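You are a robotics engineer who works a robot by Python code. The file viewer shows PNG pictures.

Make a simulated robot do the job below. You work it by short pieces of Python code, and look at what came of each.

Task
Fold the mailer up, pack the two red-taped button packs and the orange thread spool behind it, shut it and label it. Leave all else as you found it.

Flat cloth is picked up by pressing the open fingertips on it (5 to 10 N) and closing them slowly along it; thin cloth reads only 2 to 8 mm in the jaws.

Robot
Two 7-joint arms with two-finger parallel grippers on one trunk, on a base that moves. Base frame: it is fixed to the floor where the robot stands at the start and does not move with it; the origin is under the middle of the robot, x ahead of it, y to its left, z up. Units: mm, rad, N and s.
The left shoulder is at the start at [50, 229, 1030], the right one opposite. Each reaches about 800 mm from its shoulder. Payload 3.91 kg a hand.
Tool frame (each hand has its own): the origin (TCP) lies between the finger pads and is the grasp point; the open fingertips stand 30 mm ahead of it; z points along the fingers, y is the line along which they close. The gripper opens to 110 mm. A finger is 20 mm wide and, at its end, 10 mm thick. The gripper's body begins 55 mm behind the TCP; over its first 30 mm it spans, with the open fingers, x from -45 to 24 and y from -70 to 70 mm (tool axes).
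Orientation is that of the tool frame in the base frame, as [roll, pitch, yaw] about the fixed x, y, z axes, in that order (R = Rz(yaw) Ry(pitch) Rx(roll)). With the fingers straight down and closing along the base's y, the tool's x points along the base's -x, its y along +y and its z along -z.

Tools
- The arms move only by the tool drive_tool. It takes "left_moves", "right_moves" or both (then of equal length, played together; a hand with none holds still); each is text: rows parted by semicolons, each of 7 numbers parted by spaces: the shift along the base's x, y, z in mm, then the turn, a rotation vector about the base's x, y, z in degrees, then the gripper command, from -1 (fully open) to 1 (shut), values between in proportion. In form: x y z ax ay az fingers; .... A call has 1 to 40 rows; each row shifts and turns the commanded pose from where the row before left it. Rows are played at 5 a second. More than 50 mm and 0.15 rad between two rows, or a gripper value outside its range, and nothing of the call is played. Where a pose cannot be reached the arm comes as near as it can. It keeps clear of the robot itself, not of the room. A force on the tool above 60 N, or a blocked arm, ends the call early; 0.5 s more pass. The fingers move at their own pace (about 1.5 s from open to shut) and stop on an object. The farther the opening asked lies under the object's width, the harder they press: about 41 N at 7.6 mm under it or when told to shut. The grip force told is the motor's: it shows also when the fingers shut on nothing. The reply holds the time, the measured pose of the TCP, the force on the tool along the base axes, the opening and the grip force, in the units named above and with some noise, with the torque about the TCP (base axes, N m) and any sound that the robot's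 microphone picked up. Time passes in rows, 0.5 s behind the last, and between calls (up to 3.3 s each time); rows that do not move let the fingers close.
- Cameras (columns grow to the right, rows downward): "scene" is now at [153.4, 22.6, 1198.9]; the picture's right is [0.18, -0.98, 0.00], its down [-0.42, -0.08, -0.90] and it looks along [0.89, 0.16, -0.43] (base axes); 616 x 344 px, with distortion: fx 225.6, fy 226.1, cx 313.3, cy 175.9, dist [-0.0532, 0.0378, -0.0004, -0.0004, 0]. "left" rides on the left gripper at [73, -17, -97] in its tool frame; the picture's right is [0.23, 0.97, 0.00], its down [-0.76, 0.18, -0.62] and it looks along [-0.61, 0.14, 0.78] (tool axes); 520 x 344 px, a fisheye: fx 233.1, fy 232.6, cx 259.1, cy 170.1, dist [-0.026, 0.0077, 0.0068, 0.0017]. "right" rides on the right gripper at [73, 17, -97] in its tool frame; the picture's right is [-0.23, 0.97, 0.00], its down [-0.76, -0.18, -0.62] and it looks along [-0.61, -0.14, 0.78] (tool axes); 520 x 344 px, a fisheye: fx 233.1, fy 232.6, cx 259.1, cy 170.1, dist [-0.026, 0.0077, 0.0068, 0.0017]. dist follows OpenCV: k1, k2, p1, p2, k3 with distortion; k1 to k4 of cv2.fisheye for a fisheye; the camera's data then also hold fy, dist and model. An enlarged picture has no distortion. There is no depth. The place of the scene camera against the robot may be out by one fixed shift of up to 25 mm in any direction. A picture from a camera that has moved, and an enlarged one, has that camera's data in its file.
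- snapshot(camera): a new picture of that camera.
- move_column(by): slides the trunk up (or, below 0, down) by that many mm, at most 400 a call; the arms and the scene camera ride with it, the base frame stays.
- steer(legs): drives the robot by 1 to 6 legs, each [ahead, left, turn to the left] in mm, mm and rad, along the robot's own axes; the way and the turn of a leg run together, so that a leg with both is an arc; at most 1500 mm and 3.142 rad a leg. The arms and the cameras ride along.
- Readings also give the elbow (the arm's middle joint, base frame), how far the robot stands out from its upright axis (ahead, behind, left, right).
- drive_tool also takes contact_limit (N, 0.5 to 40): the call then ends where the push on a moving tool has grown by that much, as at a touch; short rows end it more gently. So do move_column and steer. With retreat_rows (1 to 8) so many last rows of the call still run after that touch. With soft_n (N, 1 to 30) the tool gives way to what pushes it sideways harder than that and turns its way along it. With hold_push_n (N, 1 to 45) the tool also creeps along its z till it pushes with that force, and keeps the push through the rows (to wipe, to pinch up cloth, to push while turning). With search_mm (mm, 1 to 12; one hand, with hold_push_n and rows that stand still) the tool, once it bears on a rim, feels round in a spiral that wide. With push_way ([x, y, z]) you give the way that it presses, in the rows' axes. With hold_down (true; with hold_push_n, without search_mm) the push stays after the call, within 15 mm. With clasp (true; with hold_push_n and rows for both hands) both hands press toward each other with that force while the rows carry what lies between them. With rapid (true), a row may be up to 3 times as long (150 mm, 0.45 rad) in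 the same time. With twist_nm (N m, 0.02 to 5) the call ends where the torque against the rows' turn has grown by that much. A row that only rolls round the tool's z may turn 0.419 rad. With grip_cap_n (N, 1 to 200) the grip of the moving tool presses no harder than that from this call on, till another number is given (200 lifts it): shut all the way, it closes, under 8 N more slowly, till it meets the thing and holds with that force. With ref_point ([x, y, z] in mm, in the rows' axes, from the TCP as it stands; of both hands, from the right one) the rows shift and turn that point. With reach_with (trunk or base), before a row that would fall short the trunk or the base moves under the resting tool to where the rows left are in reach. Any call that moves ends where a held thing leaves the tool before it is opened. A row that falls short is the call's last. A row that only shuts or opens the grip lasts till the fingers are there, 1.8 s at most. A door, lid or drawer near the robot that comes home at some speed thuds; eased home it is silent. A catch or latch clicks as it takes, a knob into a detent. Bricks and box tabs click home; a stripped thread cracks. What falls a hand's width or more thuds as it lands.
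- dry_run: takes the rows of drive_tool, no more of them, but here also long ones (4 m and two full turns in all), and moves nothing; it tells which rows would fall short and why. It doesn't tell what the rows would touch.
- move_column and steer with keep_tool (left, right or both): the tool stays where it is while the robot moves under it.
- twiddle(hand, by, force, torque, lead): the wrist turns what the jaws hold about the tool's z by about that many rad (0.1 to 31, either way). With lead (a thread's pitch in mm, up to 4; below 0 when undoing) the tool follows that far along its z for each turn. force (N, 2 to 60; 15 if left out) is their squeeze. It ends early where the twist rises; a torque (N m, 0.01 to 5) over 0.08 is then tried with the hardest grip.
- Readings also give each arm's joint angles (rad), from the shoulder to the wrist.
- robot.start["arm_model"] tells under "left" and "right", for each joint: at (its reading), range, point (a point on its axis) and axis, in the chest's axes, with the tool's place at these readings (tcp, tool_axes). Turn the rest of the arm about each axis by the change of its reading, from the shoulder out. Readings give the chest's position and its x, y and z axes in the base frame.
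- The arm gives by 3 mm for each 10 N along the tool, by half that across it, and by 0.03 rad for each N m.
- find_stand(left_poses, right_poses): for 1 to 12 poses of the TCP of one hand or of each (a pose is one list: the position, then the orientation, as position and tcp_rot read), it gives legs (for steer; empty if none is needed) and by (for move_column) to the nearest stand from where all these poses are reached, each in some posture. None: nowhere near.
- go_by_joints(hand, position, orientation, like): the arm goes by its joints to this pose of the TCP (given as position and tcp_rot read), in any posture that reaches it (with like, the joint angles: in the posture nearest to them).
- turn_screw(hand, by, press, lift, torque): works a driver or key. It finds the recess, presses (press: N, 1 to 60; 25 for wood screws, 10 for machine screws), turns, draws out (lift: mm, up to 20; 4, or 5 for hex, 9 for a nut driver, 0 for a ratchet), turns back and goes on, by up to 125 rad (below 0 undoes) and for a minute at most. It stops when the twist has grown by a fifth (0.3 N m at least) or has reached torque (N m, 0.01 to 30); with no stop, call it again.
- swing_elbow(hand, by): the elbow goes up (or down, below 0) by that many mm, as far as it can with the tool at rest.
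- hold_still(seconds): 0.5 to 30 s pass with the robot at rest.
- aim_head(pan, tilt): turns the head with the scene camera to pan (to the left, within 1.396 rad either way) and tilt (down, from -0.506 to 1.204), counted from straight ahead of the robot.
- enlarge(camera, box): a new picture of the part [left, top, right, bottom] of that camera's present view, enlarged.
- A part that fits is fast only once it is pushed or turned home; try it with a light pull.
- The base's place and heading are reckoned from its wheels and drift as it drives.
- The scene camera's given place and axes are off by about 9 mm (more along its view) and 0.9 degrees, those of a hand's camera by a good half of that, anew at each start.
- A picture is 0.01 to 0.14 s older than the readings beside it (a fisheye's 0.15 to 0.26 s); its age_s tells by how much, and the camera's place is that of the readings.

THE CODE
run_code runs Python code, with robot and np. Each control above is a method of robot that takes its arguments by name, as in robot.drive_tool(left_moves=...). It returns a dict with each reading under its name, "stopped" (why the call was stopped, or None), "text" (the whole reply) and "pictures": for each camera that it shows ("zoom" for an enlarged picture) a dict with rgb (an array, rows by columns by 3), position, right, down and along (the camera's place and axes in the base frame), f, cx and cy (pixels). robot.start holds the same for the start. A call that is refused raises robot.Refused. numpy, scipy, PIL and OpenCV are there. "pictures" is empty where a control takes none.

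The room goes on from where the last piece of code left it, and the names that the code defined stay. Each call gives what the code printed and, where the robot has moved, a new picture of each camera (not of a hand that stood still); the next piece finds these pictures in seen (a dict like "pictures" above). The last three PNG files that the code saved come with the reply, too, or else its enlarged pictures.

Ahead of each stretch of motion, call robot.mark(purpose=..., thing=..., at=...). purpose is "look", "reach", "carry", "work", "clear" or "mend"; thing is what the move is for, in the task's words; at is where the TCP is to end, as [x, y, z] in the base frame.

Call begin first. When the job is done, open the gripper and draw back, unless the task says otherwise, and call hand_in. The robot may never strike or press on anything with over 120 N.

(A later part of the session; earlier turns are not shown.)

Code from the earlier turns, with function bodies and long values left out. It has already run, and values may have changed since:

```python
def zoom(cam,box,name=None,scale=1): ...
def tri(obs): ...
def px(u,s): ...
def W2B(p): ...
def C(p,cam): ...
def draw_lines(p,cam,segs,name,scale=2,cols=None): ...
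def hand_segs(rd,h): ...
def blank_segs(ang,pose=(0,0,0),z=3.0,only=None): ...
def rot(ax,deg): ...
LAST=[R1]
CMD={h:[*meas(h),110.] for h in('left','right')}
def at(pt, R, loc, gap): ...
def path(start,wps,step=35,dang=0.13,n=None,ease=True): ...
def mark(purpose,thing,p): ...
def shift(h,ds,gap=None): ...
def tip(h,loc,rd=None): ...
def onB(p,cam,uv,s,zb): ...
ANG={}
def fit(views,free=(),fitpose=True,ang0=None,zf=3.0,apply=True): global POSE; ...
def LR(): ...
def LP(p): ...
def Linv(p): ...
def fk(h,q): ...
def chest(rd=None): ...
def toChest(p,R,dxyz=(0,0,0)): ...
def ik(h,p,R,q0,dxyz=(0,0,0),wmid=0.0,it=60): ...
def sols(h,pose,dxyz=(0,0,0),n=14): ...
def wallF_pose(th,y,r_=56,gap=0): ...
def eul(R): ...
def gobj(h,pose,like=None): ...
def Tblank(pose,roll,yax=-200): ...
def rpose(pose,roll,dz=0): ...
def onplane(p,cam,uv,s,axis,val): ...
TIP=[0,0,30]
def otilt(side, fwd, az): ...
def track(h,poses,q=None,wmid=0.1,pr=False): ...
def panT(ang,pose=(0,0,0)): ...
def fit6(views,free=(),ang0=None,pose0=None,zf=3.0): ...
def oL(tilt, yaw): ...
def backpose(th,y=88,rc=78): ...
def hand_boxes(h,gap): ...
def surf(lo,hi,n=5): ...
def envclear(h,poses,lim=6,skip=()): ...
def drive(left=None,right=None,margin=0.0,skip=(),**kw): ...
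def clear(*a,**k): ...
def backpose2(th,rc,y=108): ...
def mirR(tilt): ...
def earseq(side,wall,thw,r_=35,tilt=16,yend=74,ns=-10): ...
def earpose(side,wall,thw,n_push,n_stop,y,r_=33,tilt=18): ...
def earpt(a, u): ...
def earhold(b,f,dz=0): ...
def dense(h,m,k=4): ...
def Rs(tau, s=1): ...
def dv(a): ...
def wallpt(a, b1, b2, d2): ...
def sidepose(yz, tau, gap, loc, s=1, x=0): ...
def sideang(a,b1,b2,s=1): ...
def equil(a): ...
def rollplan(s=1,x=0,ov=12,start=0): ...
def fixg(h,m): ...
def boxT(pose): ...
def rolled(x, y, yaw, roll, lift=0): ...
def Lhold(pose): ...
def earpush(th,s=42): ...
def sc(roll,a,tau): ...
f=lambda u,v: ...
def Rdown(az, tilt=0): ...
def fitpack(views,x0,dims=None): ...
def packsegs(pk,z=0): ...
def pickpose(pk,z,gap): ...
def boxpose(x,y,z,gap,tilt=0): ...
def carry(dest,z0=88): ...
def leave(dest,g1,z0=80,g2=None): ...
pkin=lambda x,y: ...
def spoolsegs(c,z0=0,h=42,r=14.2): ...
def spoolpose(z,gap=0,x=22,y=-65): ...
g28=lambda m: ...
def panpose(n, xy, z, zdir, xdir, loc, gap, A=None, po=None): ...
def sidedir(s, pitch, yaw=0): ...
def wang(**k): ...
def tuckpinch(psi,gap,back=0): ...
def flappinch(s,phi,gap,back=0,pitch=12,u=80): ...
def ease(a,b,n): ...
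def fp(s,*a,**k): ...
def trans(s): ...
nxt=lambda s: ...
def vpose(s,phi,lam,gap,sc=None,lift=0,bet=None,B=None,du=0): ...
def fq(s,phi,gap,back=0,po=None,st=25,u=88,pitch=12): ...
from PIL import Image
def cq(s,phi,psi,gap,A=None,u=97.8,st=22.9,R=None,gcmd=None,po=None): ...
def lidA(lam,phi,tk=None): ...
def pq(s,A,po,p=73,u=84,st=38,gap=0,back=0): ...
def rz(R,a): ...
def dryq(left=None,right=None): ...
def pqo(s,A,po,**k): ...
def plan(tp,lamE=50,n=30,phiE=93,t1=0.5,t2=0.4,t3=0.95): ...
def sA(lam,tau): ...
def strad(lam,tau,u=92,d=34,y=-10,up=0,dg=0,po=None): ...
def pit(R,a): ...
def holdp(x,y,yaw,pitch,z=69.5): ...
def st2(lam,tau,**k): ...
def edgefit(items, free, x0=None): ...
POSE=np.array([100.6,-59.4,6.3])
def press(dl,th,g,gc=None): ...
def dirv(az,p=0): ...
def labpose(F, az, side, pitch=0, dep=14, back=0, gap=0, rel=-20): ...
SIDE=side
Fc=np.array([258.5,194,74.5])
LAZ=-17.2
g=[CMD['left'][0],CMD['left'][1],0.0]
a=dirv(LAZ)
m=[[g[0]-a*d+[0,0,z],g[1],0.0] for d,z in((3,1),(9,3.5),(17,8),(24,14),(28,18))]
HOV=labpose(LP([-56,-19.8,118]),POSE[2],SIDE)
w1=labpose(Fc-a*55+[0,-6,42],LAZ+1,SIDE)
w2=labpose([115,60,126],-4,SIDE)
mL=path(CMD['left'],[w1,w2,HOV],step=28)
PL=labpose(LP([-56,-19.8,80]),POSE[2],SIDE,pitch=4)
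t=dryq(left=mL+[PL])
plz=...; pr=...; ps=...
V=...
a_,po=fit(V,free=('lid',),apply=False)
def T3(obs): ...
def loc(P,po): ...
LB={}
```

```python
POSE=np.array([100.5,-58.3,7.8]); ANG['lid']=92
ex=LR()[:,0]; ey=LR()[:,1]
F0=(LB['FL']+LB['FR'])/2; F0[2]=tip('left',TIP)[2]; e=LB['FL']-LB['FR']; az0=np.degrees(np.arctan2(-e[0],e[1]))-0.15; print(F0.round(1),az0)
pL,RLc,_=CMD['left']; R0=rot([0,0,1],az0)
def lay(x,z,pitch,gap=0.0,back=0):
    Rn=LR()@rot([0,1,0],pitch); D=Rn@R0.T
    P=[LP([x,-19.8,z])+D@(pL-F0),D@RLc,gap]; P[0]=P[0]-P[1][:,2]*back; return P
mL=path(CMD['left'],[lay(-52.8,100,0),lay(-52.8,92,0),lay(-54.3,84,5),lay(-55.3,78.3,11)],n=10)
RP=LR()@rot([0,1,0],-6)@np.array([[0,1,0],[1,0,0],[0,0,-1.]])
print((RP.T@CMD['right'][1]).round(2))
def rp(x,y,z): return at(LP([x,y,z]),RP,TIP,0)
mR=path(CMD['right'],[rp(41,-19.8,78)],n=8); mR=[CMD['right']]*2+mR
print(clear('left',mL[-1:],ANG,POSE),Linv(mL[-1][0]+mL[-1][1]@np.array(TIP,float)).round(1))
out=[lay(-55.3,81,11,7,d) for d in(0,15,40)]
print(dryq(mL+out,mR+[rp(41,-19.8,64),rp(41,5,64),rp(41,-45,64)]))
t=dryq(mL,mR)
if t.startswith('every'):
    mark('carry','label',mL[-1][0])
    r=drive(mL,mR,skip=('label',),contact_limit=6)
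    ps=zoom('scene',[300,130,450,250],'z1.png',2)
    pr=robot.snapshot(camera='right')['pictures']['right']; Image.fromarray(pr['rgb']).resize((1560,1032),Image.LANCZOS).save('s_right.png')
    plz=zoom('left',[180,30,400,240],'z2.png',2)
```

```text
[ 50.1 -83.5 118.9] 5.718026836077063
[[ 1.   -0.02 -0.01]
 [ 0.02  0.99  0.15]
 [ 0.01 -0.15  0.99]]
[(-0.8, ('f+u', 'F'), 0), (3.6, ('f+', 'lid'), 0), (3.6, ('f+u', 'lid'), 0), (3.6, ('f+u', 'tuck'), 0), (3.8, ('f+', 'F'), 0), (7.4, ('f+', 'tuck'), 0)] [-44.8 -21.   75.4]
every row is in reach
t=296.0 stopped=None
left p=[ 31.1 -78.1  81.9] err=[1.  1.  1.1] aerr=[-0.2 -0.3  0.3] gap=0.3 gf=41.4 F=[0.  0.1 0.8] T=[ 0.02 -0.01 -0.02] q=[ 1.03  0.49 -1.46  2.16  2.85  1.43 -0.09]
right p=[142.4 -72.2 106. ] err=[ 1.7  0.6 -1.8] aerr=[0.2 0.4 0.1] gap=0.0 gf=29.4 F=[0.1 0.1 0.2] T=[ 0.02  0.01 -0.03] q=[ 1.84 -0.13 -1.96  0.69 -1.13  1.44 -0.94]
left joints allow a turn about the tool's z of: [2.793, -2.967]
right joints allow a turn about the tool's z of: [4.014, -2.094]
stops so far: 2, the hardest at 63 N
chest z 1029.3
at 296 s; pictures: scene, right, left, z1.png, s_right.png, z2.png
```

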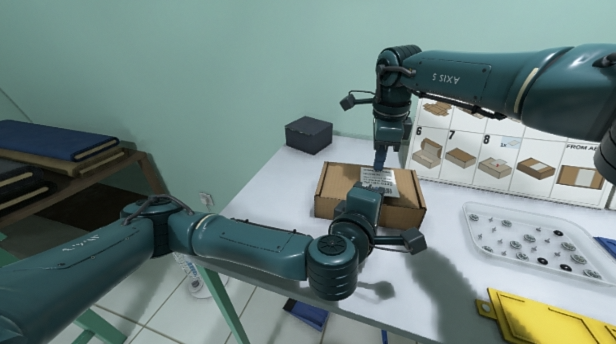

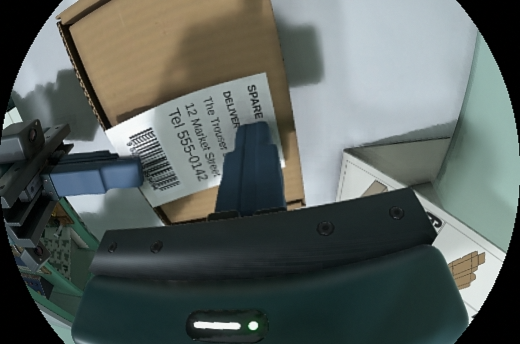

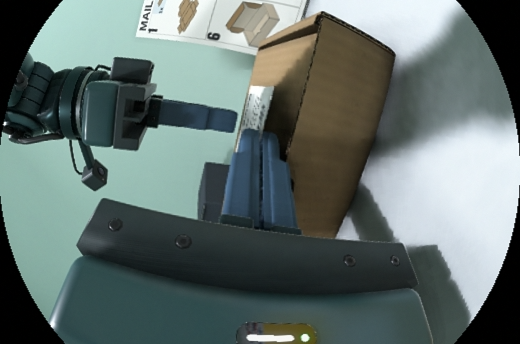

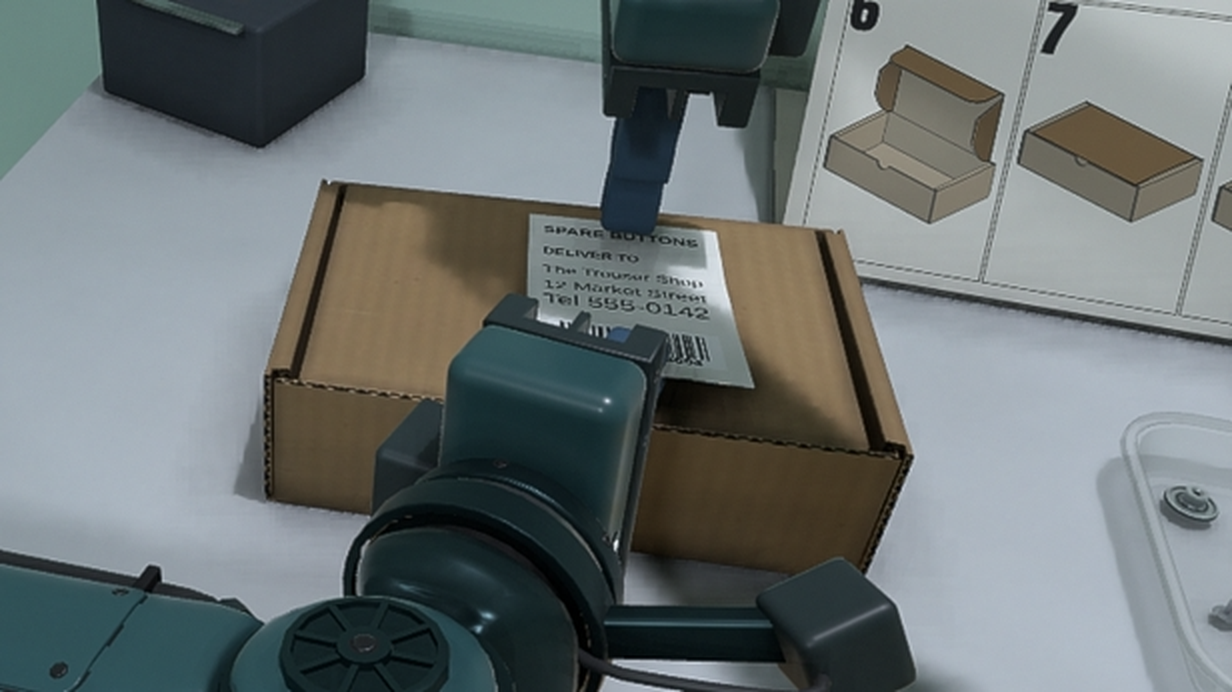

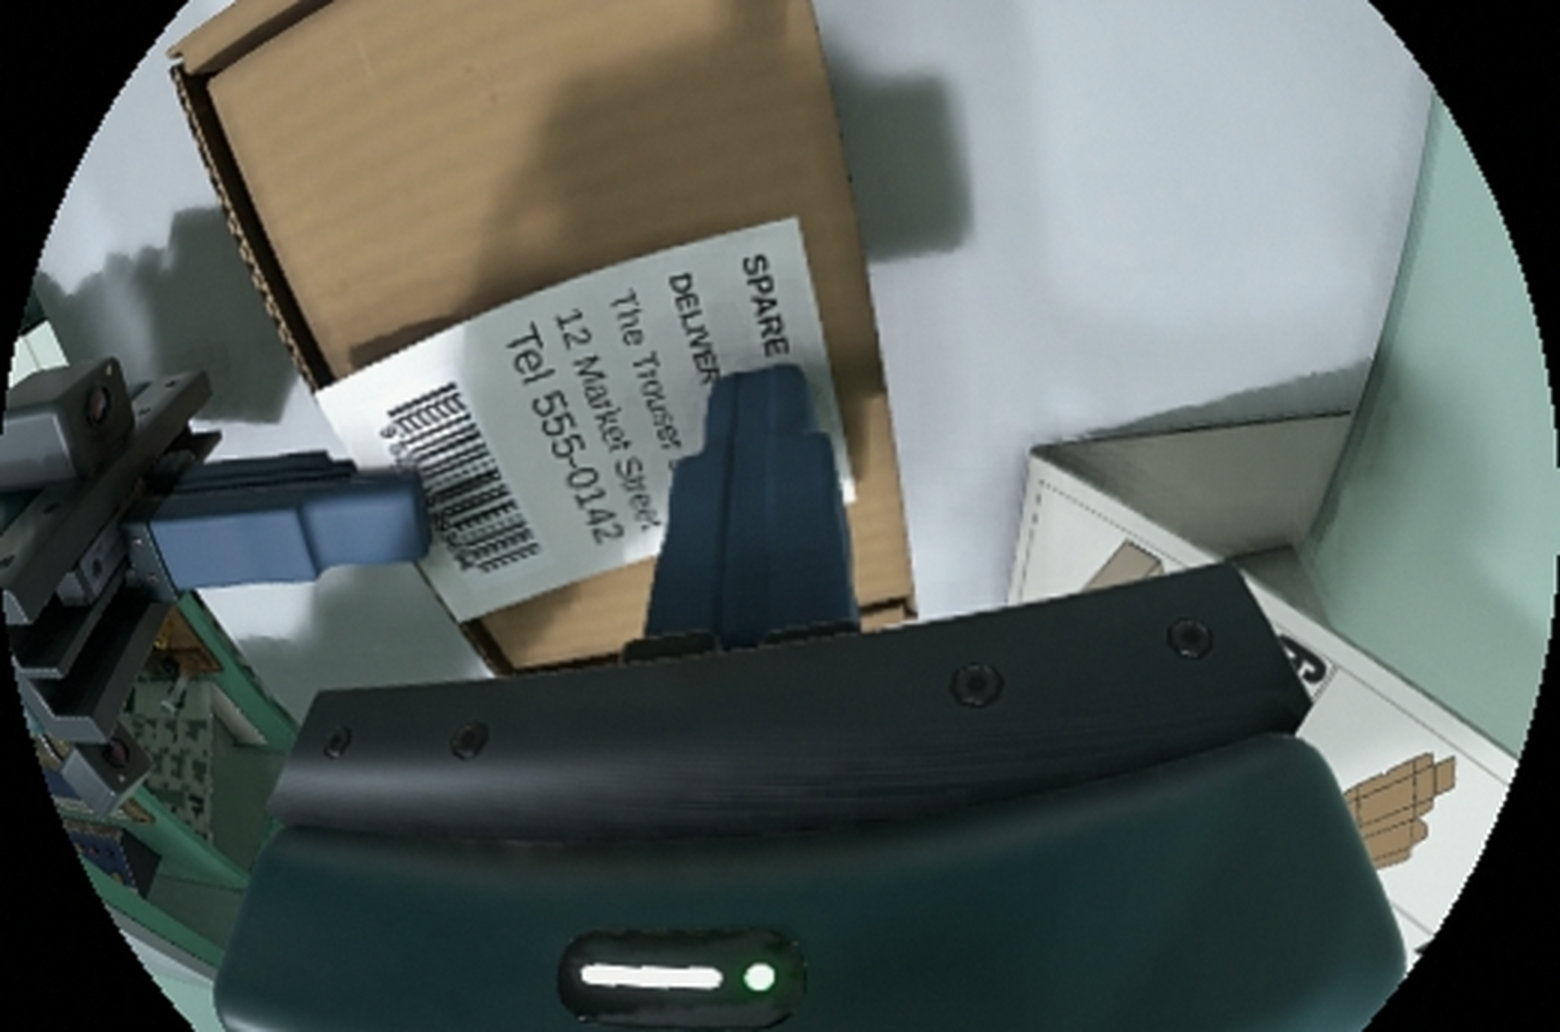

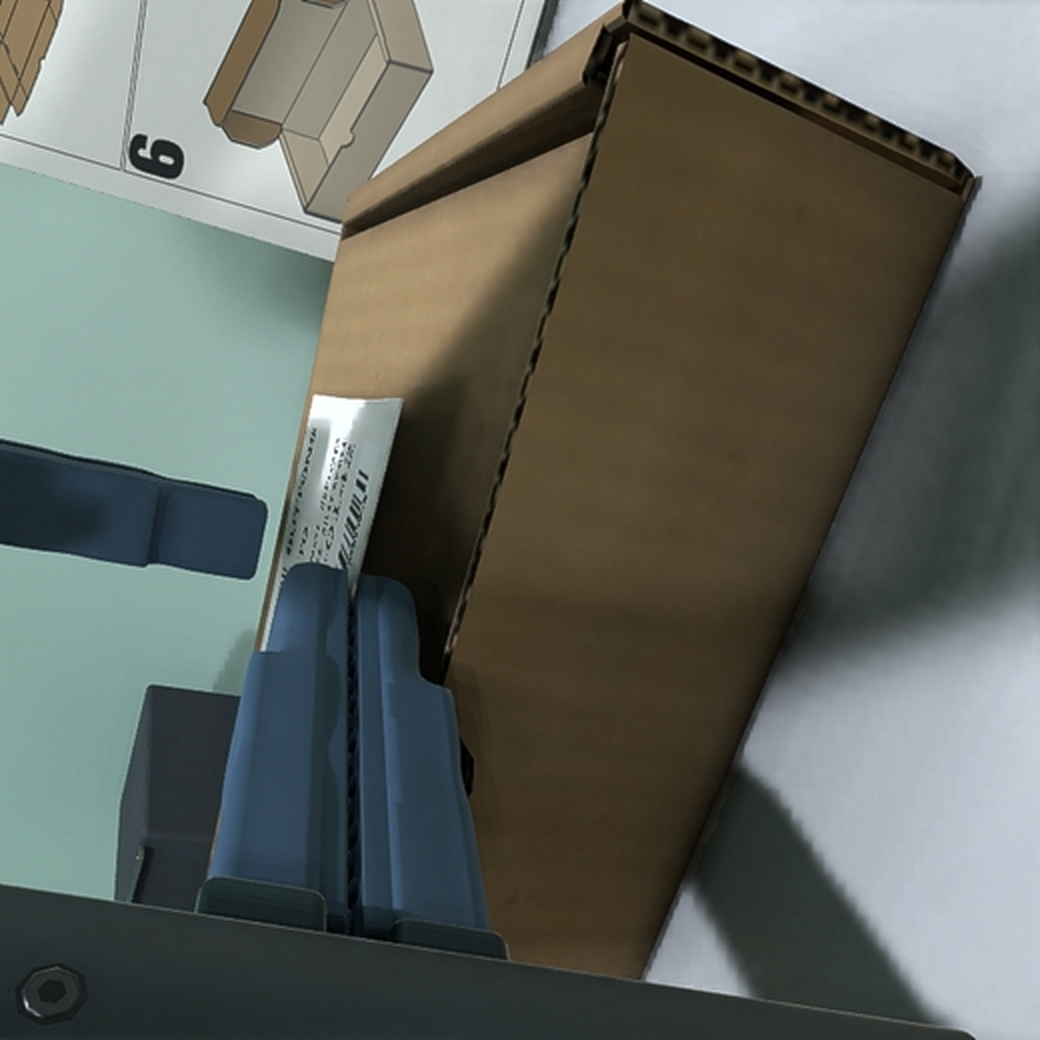

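```python
def Lon(p,c,uv,s,z): return Linv(onB(p,c,uv,s,z)).round(1)
print('scene: label BL,BR,FR',Lon(ps,'scene',(529,214),2,65),Lon(ps,'scene',(715,232),2,65),Lon(ps,'scene',(754,388),2,78))
print('scene: lid back corners',Lon(ps,'scene',(346,184),2,65.5),Lon(ps,'scene',(814,229),2,65.5),'wall front corners',Lon(ps,'scene',(264,374),2,65),Lon(ps,'scene',(914,456),2,65))
print('right: label BL,BR,FL,FR',Lon(pr,'right',(798,217),3,65),Lon(pr,'right',(856,499),3,65),Lon(pr,'right',(315,391),3,79),Lon(pr,'right',(459,622),3,79))
print('right: back edge',[Lon(pr,'right',u,3,65.5) for u in((812,5),(853,195),(880,350),(914,594))],'FL wall',Lon(pr,'right',(166,52),3,65))
```

```text
scene: label BL,BR,FR [54.6 19.  65. ] [ 54.9 -56.6  65. ] [-59.4 -56.5  78. ]
scene: lid back corners [63.2 97.9 65.5] [ 63.9 -96.6  65.5] wall front corners [-67.8 109.2  65. ] [ -68.9 -108.6   65. ]
right: label BL,BR,FL,FR [59.7 17.  65. ] [ 59.4 -56.8  65. ] [-50.   17.9  79. ] [-50.3 -55.8  79. ]
right: back edge [array([71.6, 59.6, 65.5]), array([71.5, 19.3, 65.5]), array([ 71.2, -16.9,  65.5]), array([ 70.9, -95.6,  65.5])] FL wall [-61.  106.4  65. ]
at 296 s; pictures: none, as the robot has not moved
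```

```python
g=rp(43,-19.8,68.5)
mark('work','label',rp(43,-19.8,65)[0])
r=drive(right=[rp(42,-19.8,72),g,g,g,g,g],hold_push_n=8,push_way=[0,0,-1],hold_down=True)
print(Linv(tip('right',TIP)).round(1))
pL,RLc,_=CMD['left']; zt=RLc[:,2]
o1=[pL+[0,0,4.5],RLc,8]; o2=[o1[0]-zt*20,RLc,8]
o3=[o1[0]-zt*28+ey*25+[0,0,1],RLc,8]
o4=[o1[0]-zt*14+ey*70+[0,0,1],rot([0,0,1],-6)@RLc,8]
o5=[o1[0]-zt*5+ey*80+[0,0,0],rot([0,0,1],-8)@RLc,8]
mL=[o1,o1]+path(o1,[o2,o3,o4,o5],step=16)
print(len(mL),clear('left',mL[3:],ANG,POSE),Linv(o5[0]+o5[1]@np.array(TIP,float)).round(1),dryq(left=mL))
```

```text
t=297.4 stopped=None
left p=[ 31.3 -78.2  82. ] err=[1.2 0.9 1.2] aerr=[-0.1 -0.4  0.3] gap=0.3 gf=41.6 F=[ 1.7  0.1 -1.4] T=[0.09 0.05 0.02] q=[ 1.03  0.49 -1.46  2.16  2.86  1.43 -0.09]
right p=[142.4 -71.9  96.4] err=[-0.3  0.6 -1.9] aerr=[-0.1  0.6 -0. ] gap=0.0 gf=29.9 F=[-2.  -1.4  8. ] T=[-0.09  0.1  -0.02] q=[ 1.82 -0.14 -1.97  0.68 -1.14  1.43 -0.94]
left_mean force: [1.42, 1.31, -0.24]
right_mean force: [-0.64, -2.26, 8.97]
right joints allow a turn about the tool's z of: [4.014, -2.094]
stops so far: 2, the hardest at 63 N
chest z 1029.3
[ 42.5 -19.2  66.5]
11 [(1.7, ('f+u', 'F'), 7), (3.8, ('f+', 'F'), 7), (5.1, ('f+', 'lid'), 7), (7.3, ('f+', 'tuck'), 7), (7.6, ('f+u', 'lid'), 7), (7.6, ('f+u', 'tuck'), 7)] [-51.1  56.9  80.8] left hand would fall short: row 9, 10 (row 9: joint 5 at its end (1 is at the shoulder); short by 7.0 mm and 0.017 rad; another posture of the arm reaches the last pose; with reach_with the robot looks for a place from which the rows are in reach)
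at 297 s; pictures: scene, right
```

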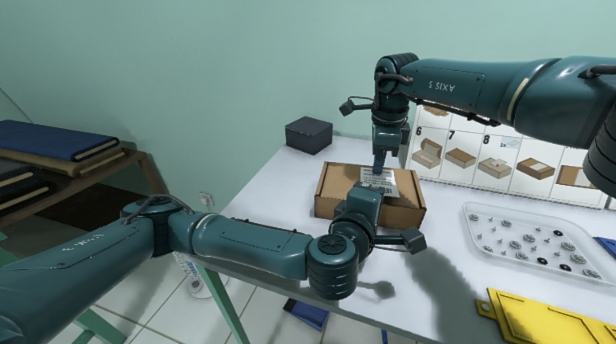

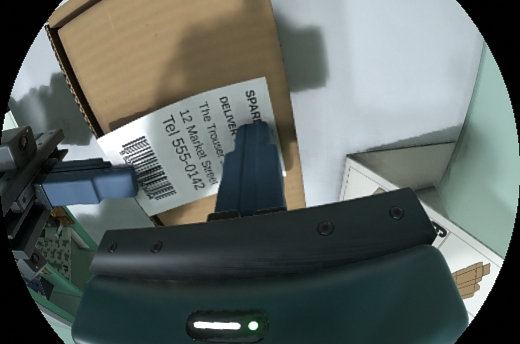

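```python
t0=o1[0]+RLc@np.array(TIP,float)
def lp(P,dp,gap=8): return at(P,rot(ey,-dp)@RLc,TIP,gap)
o2=lp(t0-zt*20,0.5); o3=lp(LP([-72,5,85]),3); o4=lp(LP([-62,45,85]),6); o5=lp(LP([-52,58,82]),7)
mL=[o1,o1]+path(o1,[o2,o3,o4,o5],step=16)
print(len(mL),clear('left',mL[3:],ANG,POSE))
t=dryq(left=mL+[lp(LP([-52,58,73]),7)]); print(t)
if t.startswith('every'):
    mark('clear','label',o5[0])
    r=drive(left=mL,skip=('label',))
    ps=zoom('scene',[300,130,450,250],'z1.png',2)
    pr=robot.snapshot(camera='right')['pictures']['right']; Image.fromarray(pr['rgb']).resize((1560,1032),Image.LANCZOS).save('s_right.png')
    plz=zoom('left',[180,10,400,240],'z2.png',2)
```

```text
10 [(2.7, ('f+u', 'F'), 6), (3.5, ('f+', 'F'), 6), (6.4, ('f+', 'lid'), 6), (7.7, ('f+', 'tuck'), 6)]
every row is in reach
t=299.9 stopped=None
left p=[13.2 -1.1 84.3] err=[1.4 0.7 0.3] aerr=[ 0.  -0.   0.1] gap=8.2 gf=0.0 F=[ 0.3 -0.5 -0.4] T=[-0.01  0.03  0.03] q=[ 0.94  0.79 -1.45  2.32  2.67  1.29 -0.04]
right p=[142.5 -71.8  96.4] err=[0.1 0.1 0. ] aerr=[ 0.1 -0.1 -0. ] gap=0.0 gf=30.0 F=[-1.6 -0.9  7.4] T=[-0.08  0.09 -0.03] q=[ 1.82 -0.14 -1.97  0.68 -1.14  1.43 -0.95]
left joints allow a turn about the tool's z of: [3.665, -4.189]
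stops so far: 2, the hardest at 63 N
chest z 1028.4
at 300 s; pictures: scene, left, z1.png, s_right.png, z2.png
```

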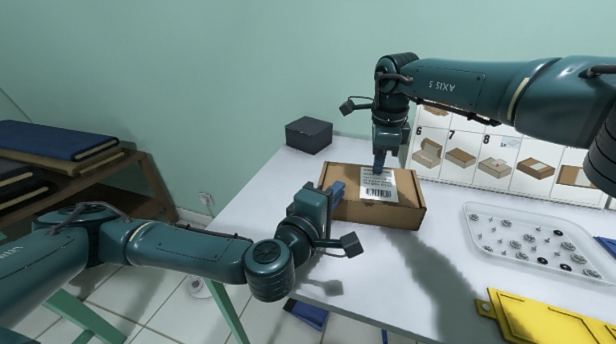

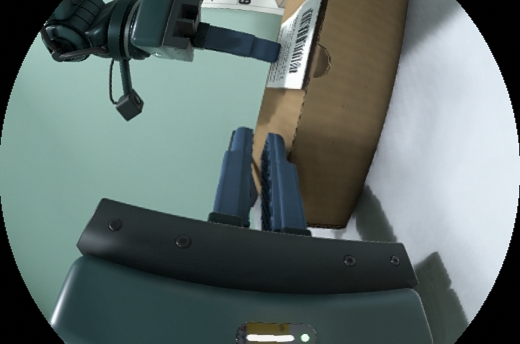

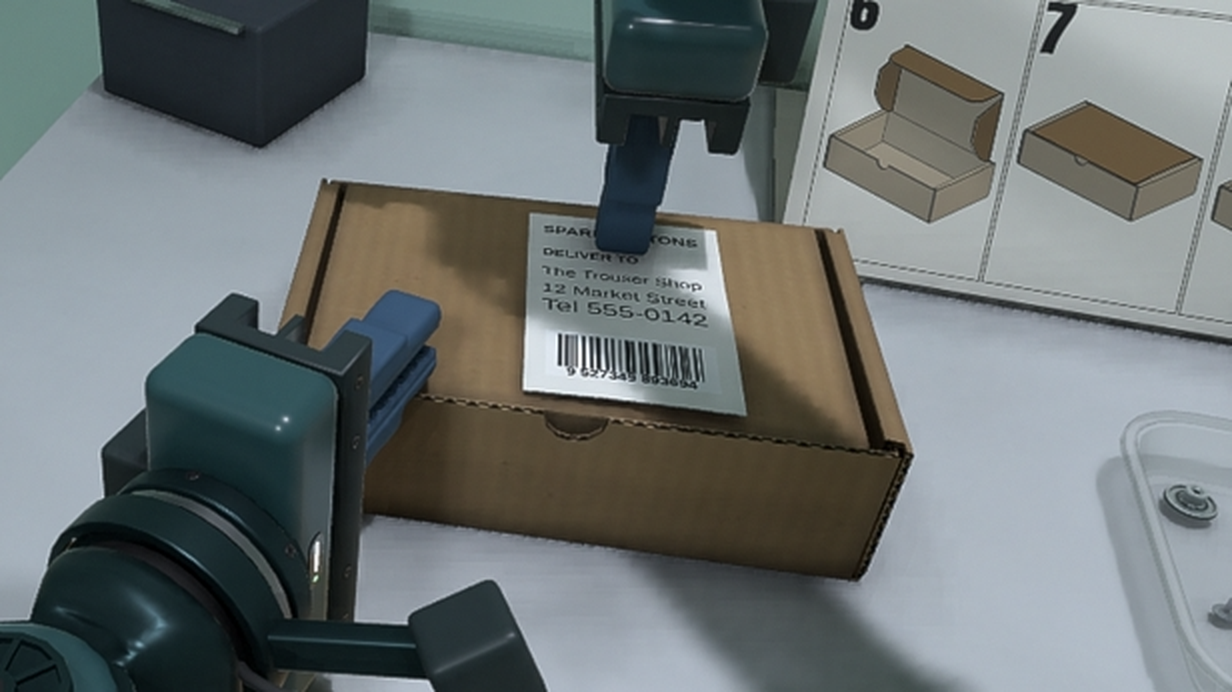

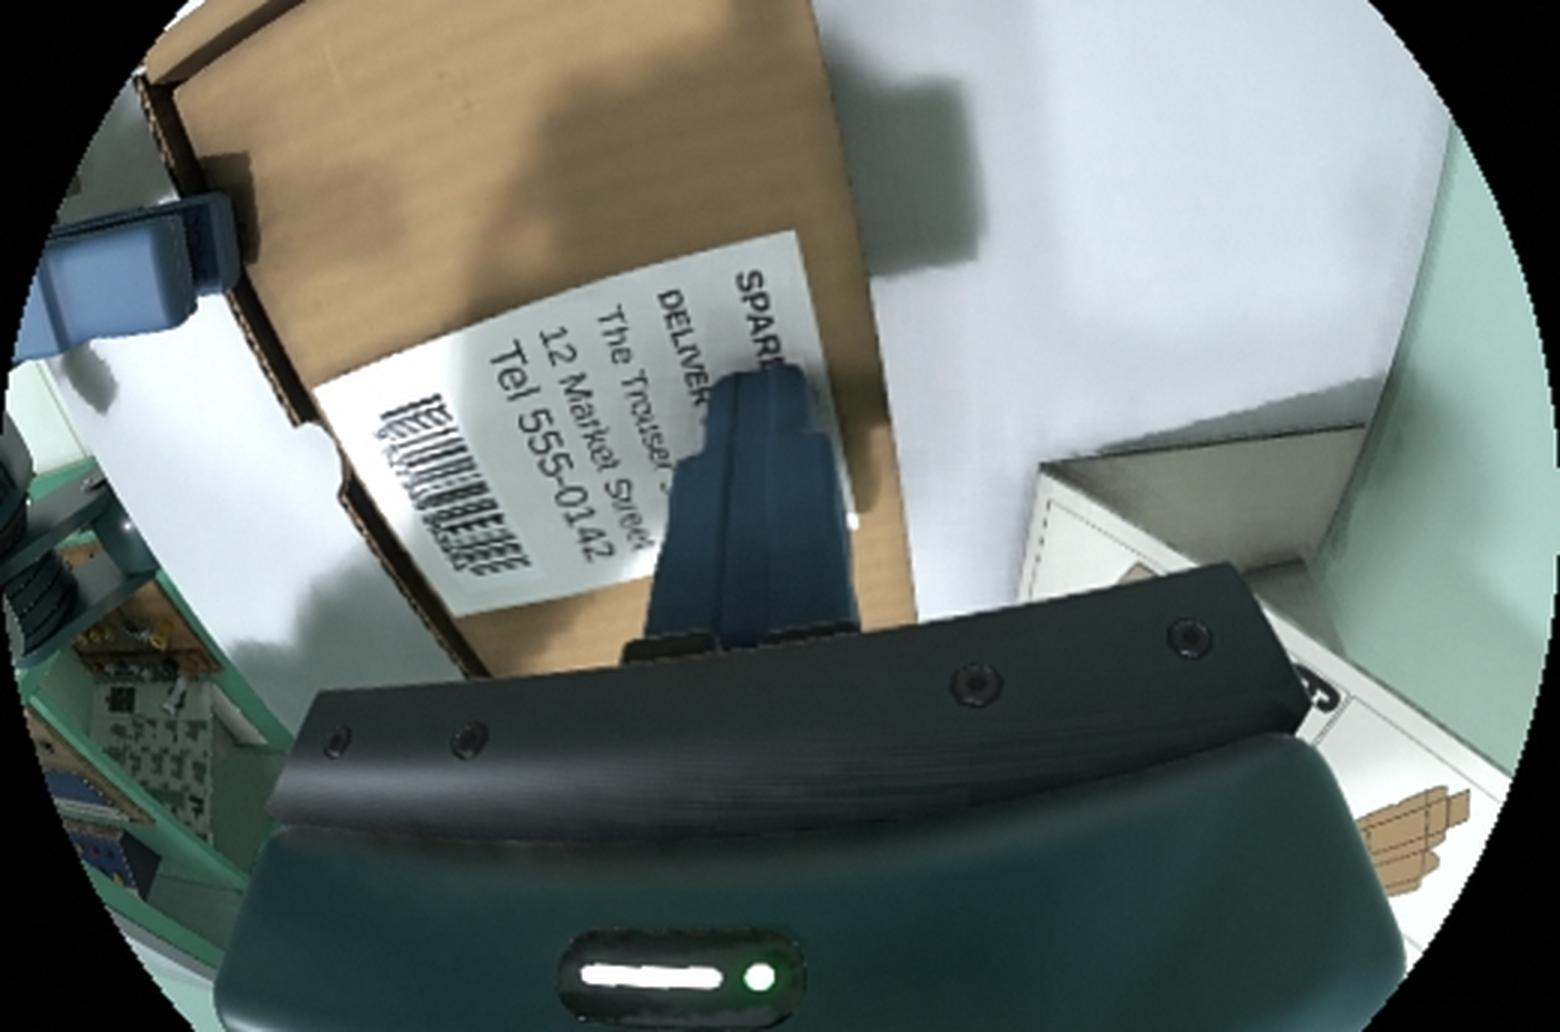

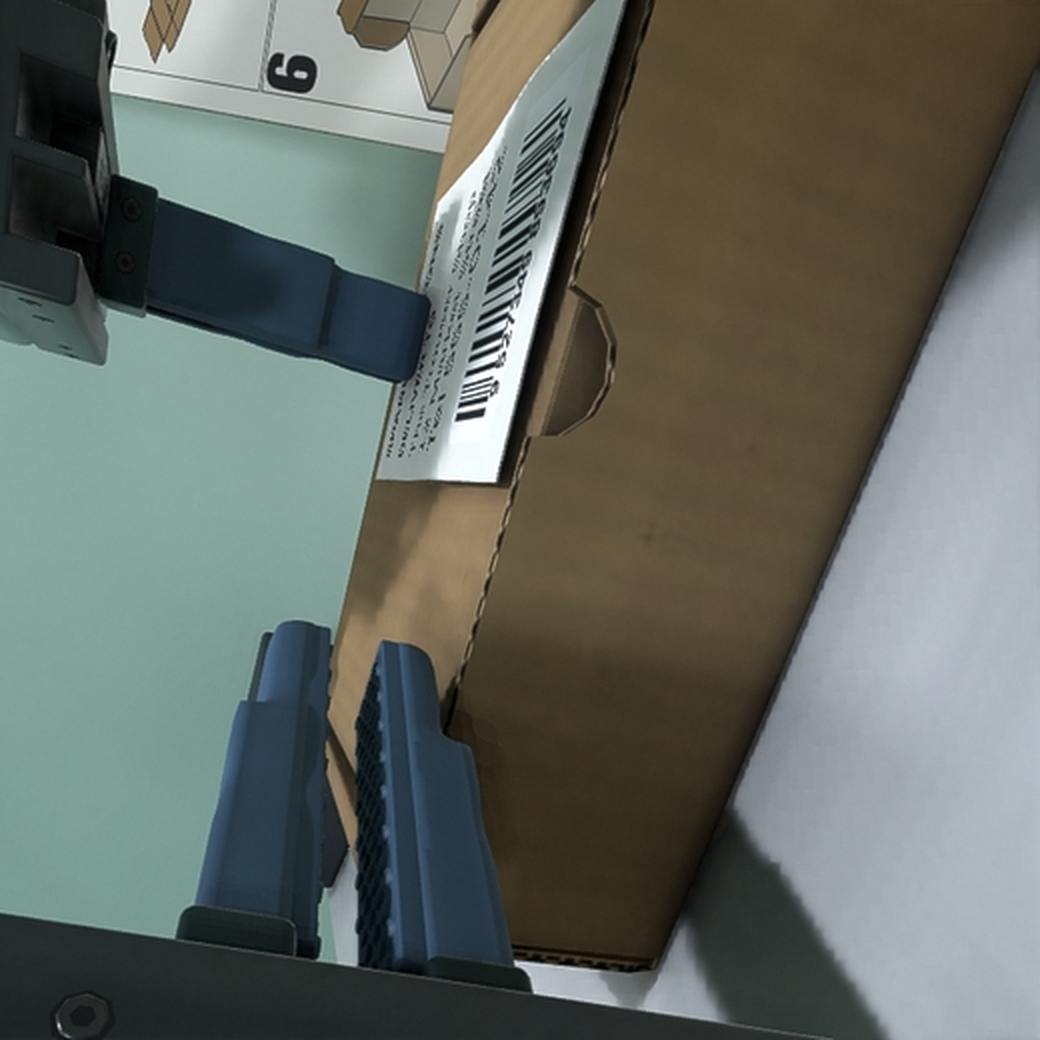

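```python
g=lp(LP([-53,58,78]),7)
mark('work','front wall of the mailer',g[0])
r=drive(left=[g,g,g,g],hold_push_n=14,push_way=[0,0,-1],hold_down=True,quiet=True)
print('L',Linv(tip('left',TIP)).round(1),[ (k,r[k]) for k in r if 'force' in k])
mark('work','label',rp(-42,-19.8,64)[0])
r=drive(right=shift('right',[-ex*4,-ex*6,-ex*6,-ex*4]),hold_push_n=7,push_way=[0,0,-1],hold_down=True)
print(Linv(tip('right',TIP)).round(1))
ps=zoom('scene',[300,130,450,250],'z1.png',2)
plz=zoom('left',[180,10,400,240],'z2.png',2)
print('scene: label BL,BR (if unmoved)',Lon(ps,'scene',(529,212),2,65),Lon(ps,'scene',(715,230),2,65))
```

```text
L [-52.1  60.   76.1] [('left_ft_force', [-0.3, -0.3, 15.4]), ('left_mean force', [-1.2, 0.28, 12.86]), ('left_gripper_force', 0.0), ('right_ft_force', [0.4, -0.5, 8.6]), ('right_mean force', [0.38, -0.48, 6.66]), ('right_gripper_force', 29.6)]
t=302.0 stopped=None
left p=[10.8  0.2 77.6] err=[-0.6  0.1  0.2] aerr=[ 0.   0.2 -0.1] gap=6.2 gf=0.1 F=[-1.8  1.5 13.5] T=[-0.02 -0.17 -0.07] q=[ 0.91  0.79 -1.46  2.31  2.61  1.28 -0.02]
right p=[125.3 -73.8  95.1] err=[ 2.7  0.8 -1.3] aerr=[ 0.3 -0.8  0.1] gap=0.0 gf=29.6 F=[5.4 0.5 4.6] T=[-0.   -0.17  0.03] q=[ 1.86 -0.06 -1.97  0.87 -1.15  1.37 -0.84]
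right joints allow a turn about the tool's z of: [4.014, -2.094]
stops so far: 2, the hardest at 63 N
chest z 1029.2
[ 25.7 -18.7  65.3]
scene: label BL,BR (if unmoved) [55.3 19.  65. ] [ 55.7 -56.8  65. ]
at 302 s; pictures: scene, right, left, z1.png, z2.png
```

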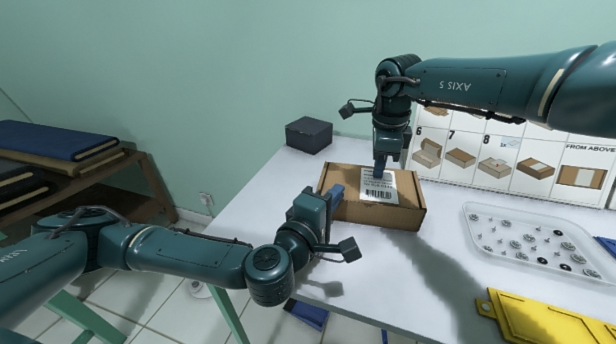

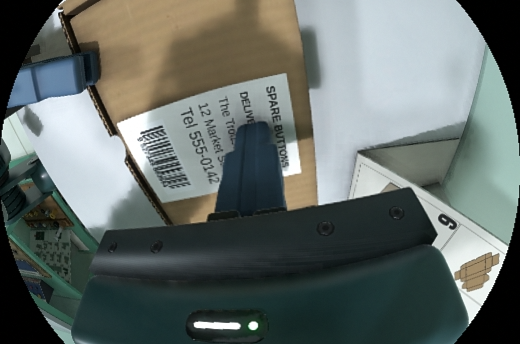

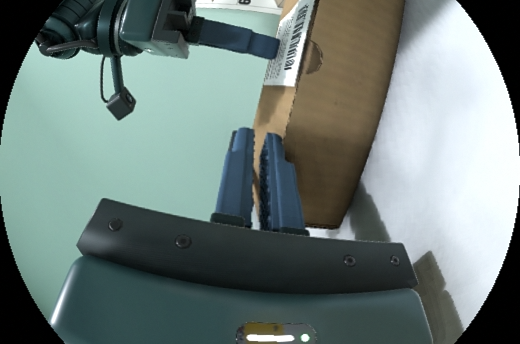

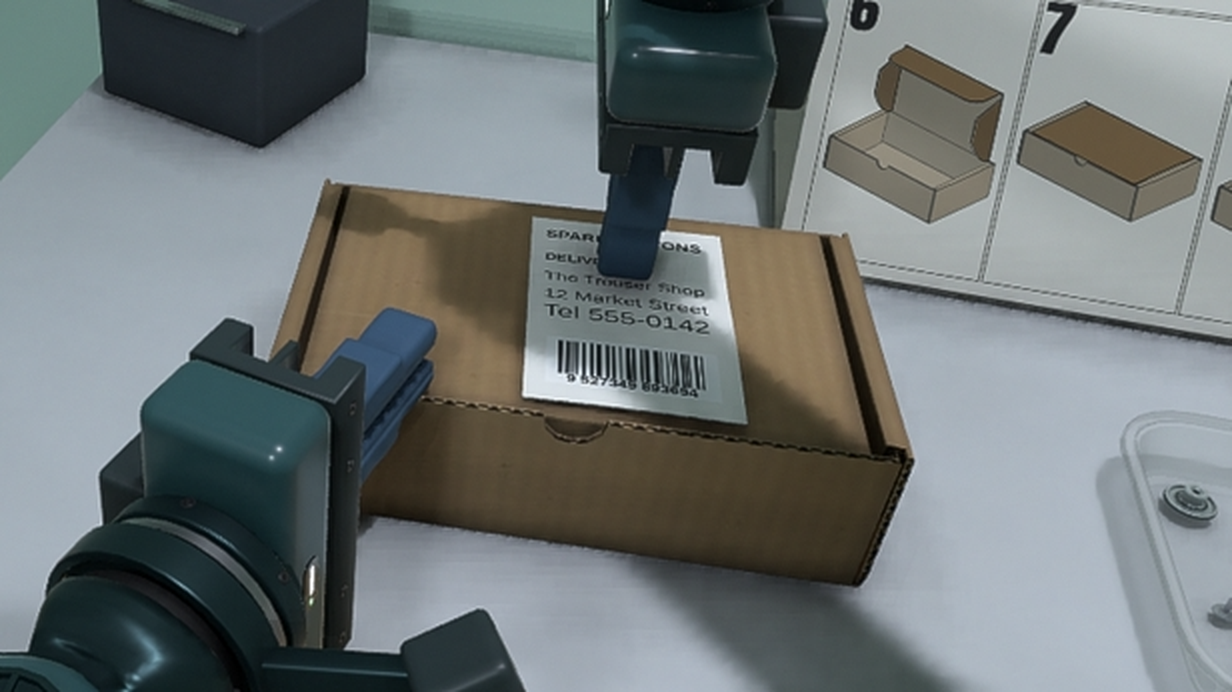

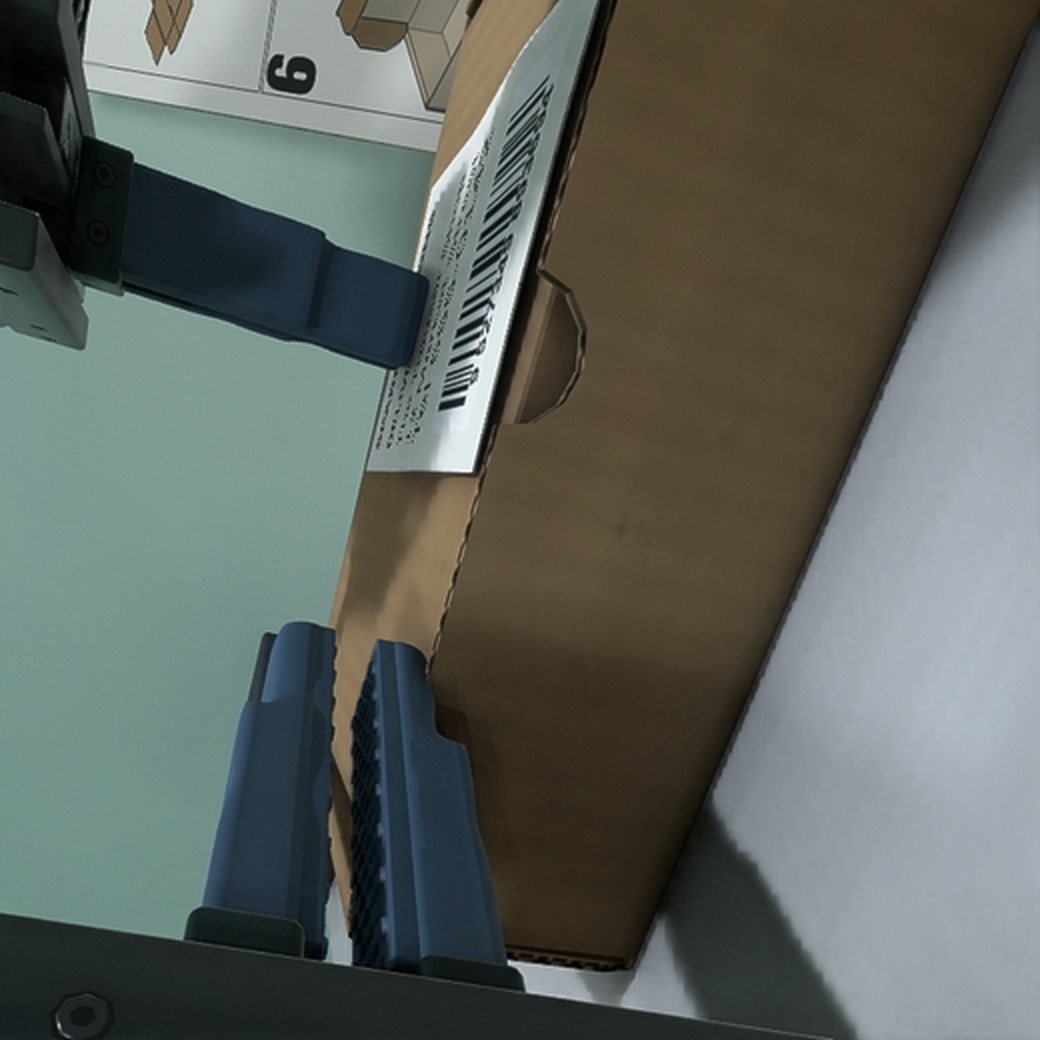

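```python
mark('work','label',rp(-44,-19.8,64)[0])
ds=np.diff(np.r_[0,ease(0,69,10)])
m=shift('right',[-ex*d-[0,0,d*0.035] for d in ds]+[[0,0,0]]*2)
print(dryq(right=m))
r=drive(right=m,hold_push_n=7,push_way=[0,0,-1],hold_down=True)
print(Linv(tip('right',TIP)).round(1))
ps=zoom('scene',[300,130,450,250],'z1.png',2)
plz=zoom('left',[200,0,380,150],'z2.png',2)
```

```text
every row is in reach
t=304.6 stopped=None
left p=[10.2  0.6 78.2] err=[-1.2  0.5  0.8] aerr=[ 0.1  0.3 -0. ] gap=6.2 gf=0.0 F=[-4.1  2.4 14.4] T=[ 0.04 -0.13 -0.06] q=[ 0.91  0.79 -1.46  2.31  2.62  1.28 -0.03]
right p=[ 57.5 -82.5  92.5] err=[ 0.6  0.7 -0.2] aerr=[ 0.   0.2 -0.1] gap=0.0 gf=29.4 F=[4.7 0.8 6.1] T=[ 0.02 -0.1   0.  ] q=[ 1.96  0.1  -1.97  1.33 -1.18  1.28 -0.58]
left_mean force: [-4.46, -2.25, 14.09]
right_mean force: [2.08, 3.83, 5.86]
right joints allow a turn about the tool's z of: [3.84, -2.443]
stops so far: 2, the hardest at 63 N
chest z 1029.3
[-42.7 -18.   62.7]
at 305 s; pictures: scene, right, z1.png, z2.png
```

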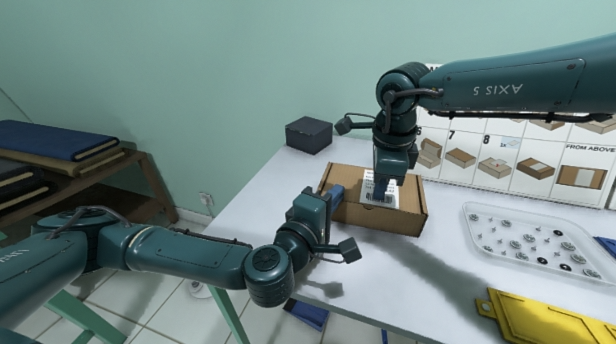

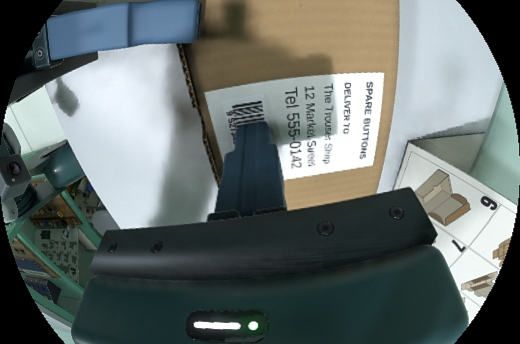

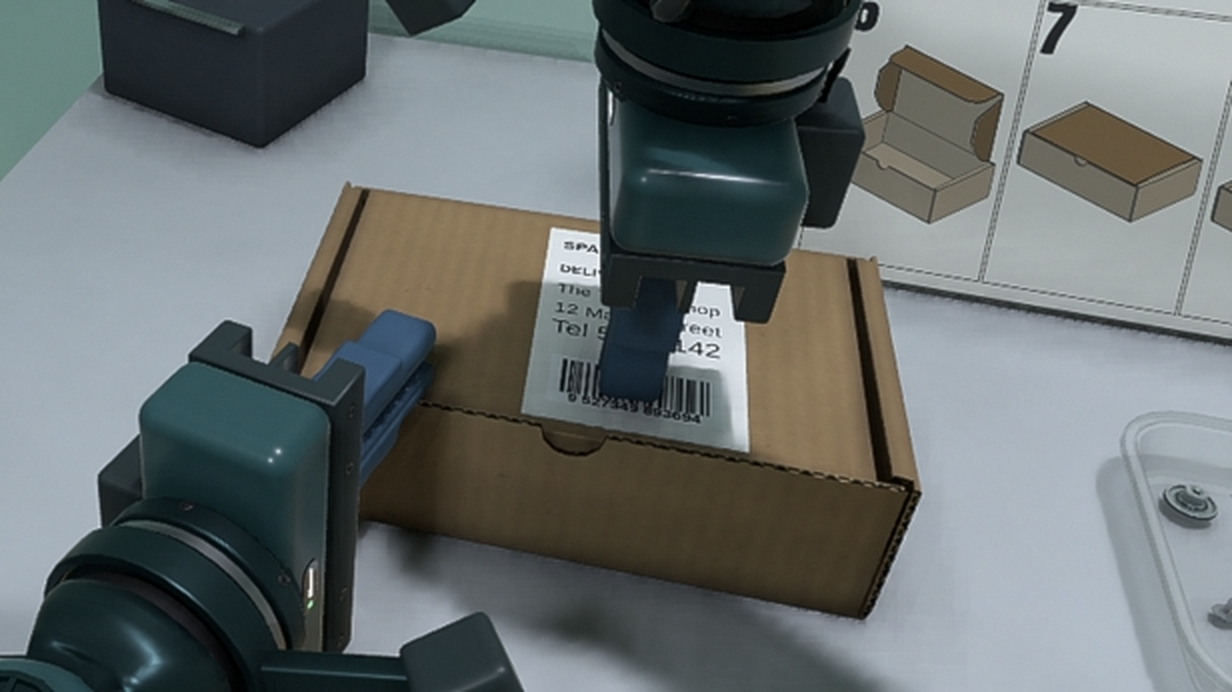

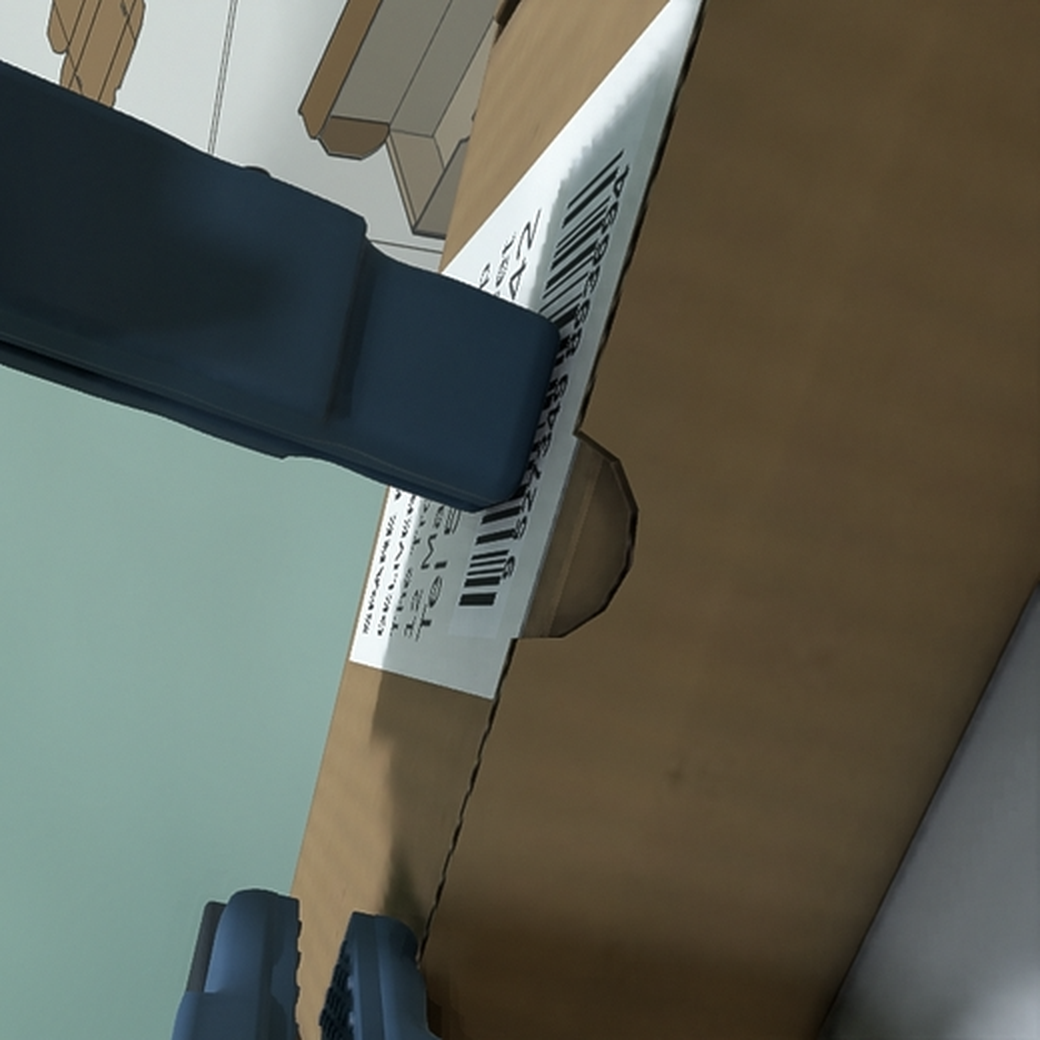

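```python
m=shift('right',[[0,0,6],[-1,-1,14],[-3,-4,18],[-4,-6,12]])
for w,g in zip(m,(0,0,10,25)): w[2]=g
mark('clear','label',m[-1][0])
r=drive(right=m)
robot.hold_still(seconds=1.5)
ps=zoom('scene',[330,155,420,215],'z1.png',2)
plz=zoom('left',[240,0,350,110],'z2.png',2)
prz=zoom('right',[150,20,420,260],'z3.png',2)
```

```text
t=306.6 stopped=None
left p=[10.2  0.6 78.2] err=[-1.1  0.4  0.8] aerr=[0.1 0.3 0.1] gap=6.2 gf=0.1 F=[-4.   1.2 14.5] T=[ 0.   -0.16 -0.01] q=[ 0.91  0.79 -1.46  2.31  2.62  1.28 -0.03]
right p=[ 46.9 -95.2 138.9] err=[-2.6 -1.7 -3.6] aerr=[-0.2  0.4  0.1] gap=25.0 gf=0.0 F=[-0.7 -0.7  0.2] T=[0.01 0.01 0.  ] q=[ 2.04  0.15 -1.92  1.36 -1.14  1.36 -0.6 ]
right joints allow a turn about the tool's z of: [4.014, -2.443]
stops so far: 2, the hardest at 63 N
chest z 1029.3
at 308 s; pictures: scene, right, z1.png, z2.png, z3.png
```

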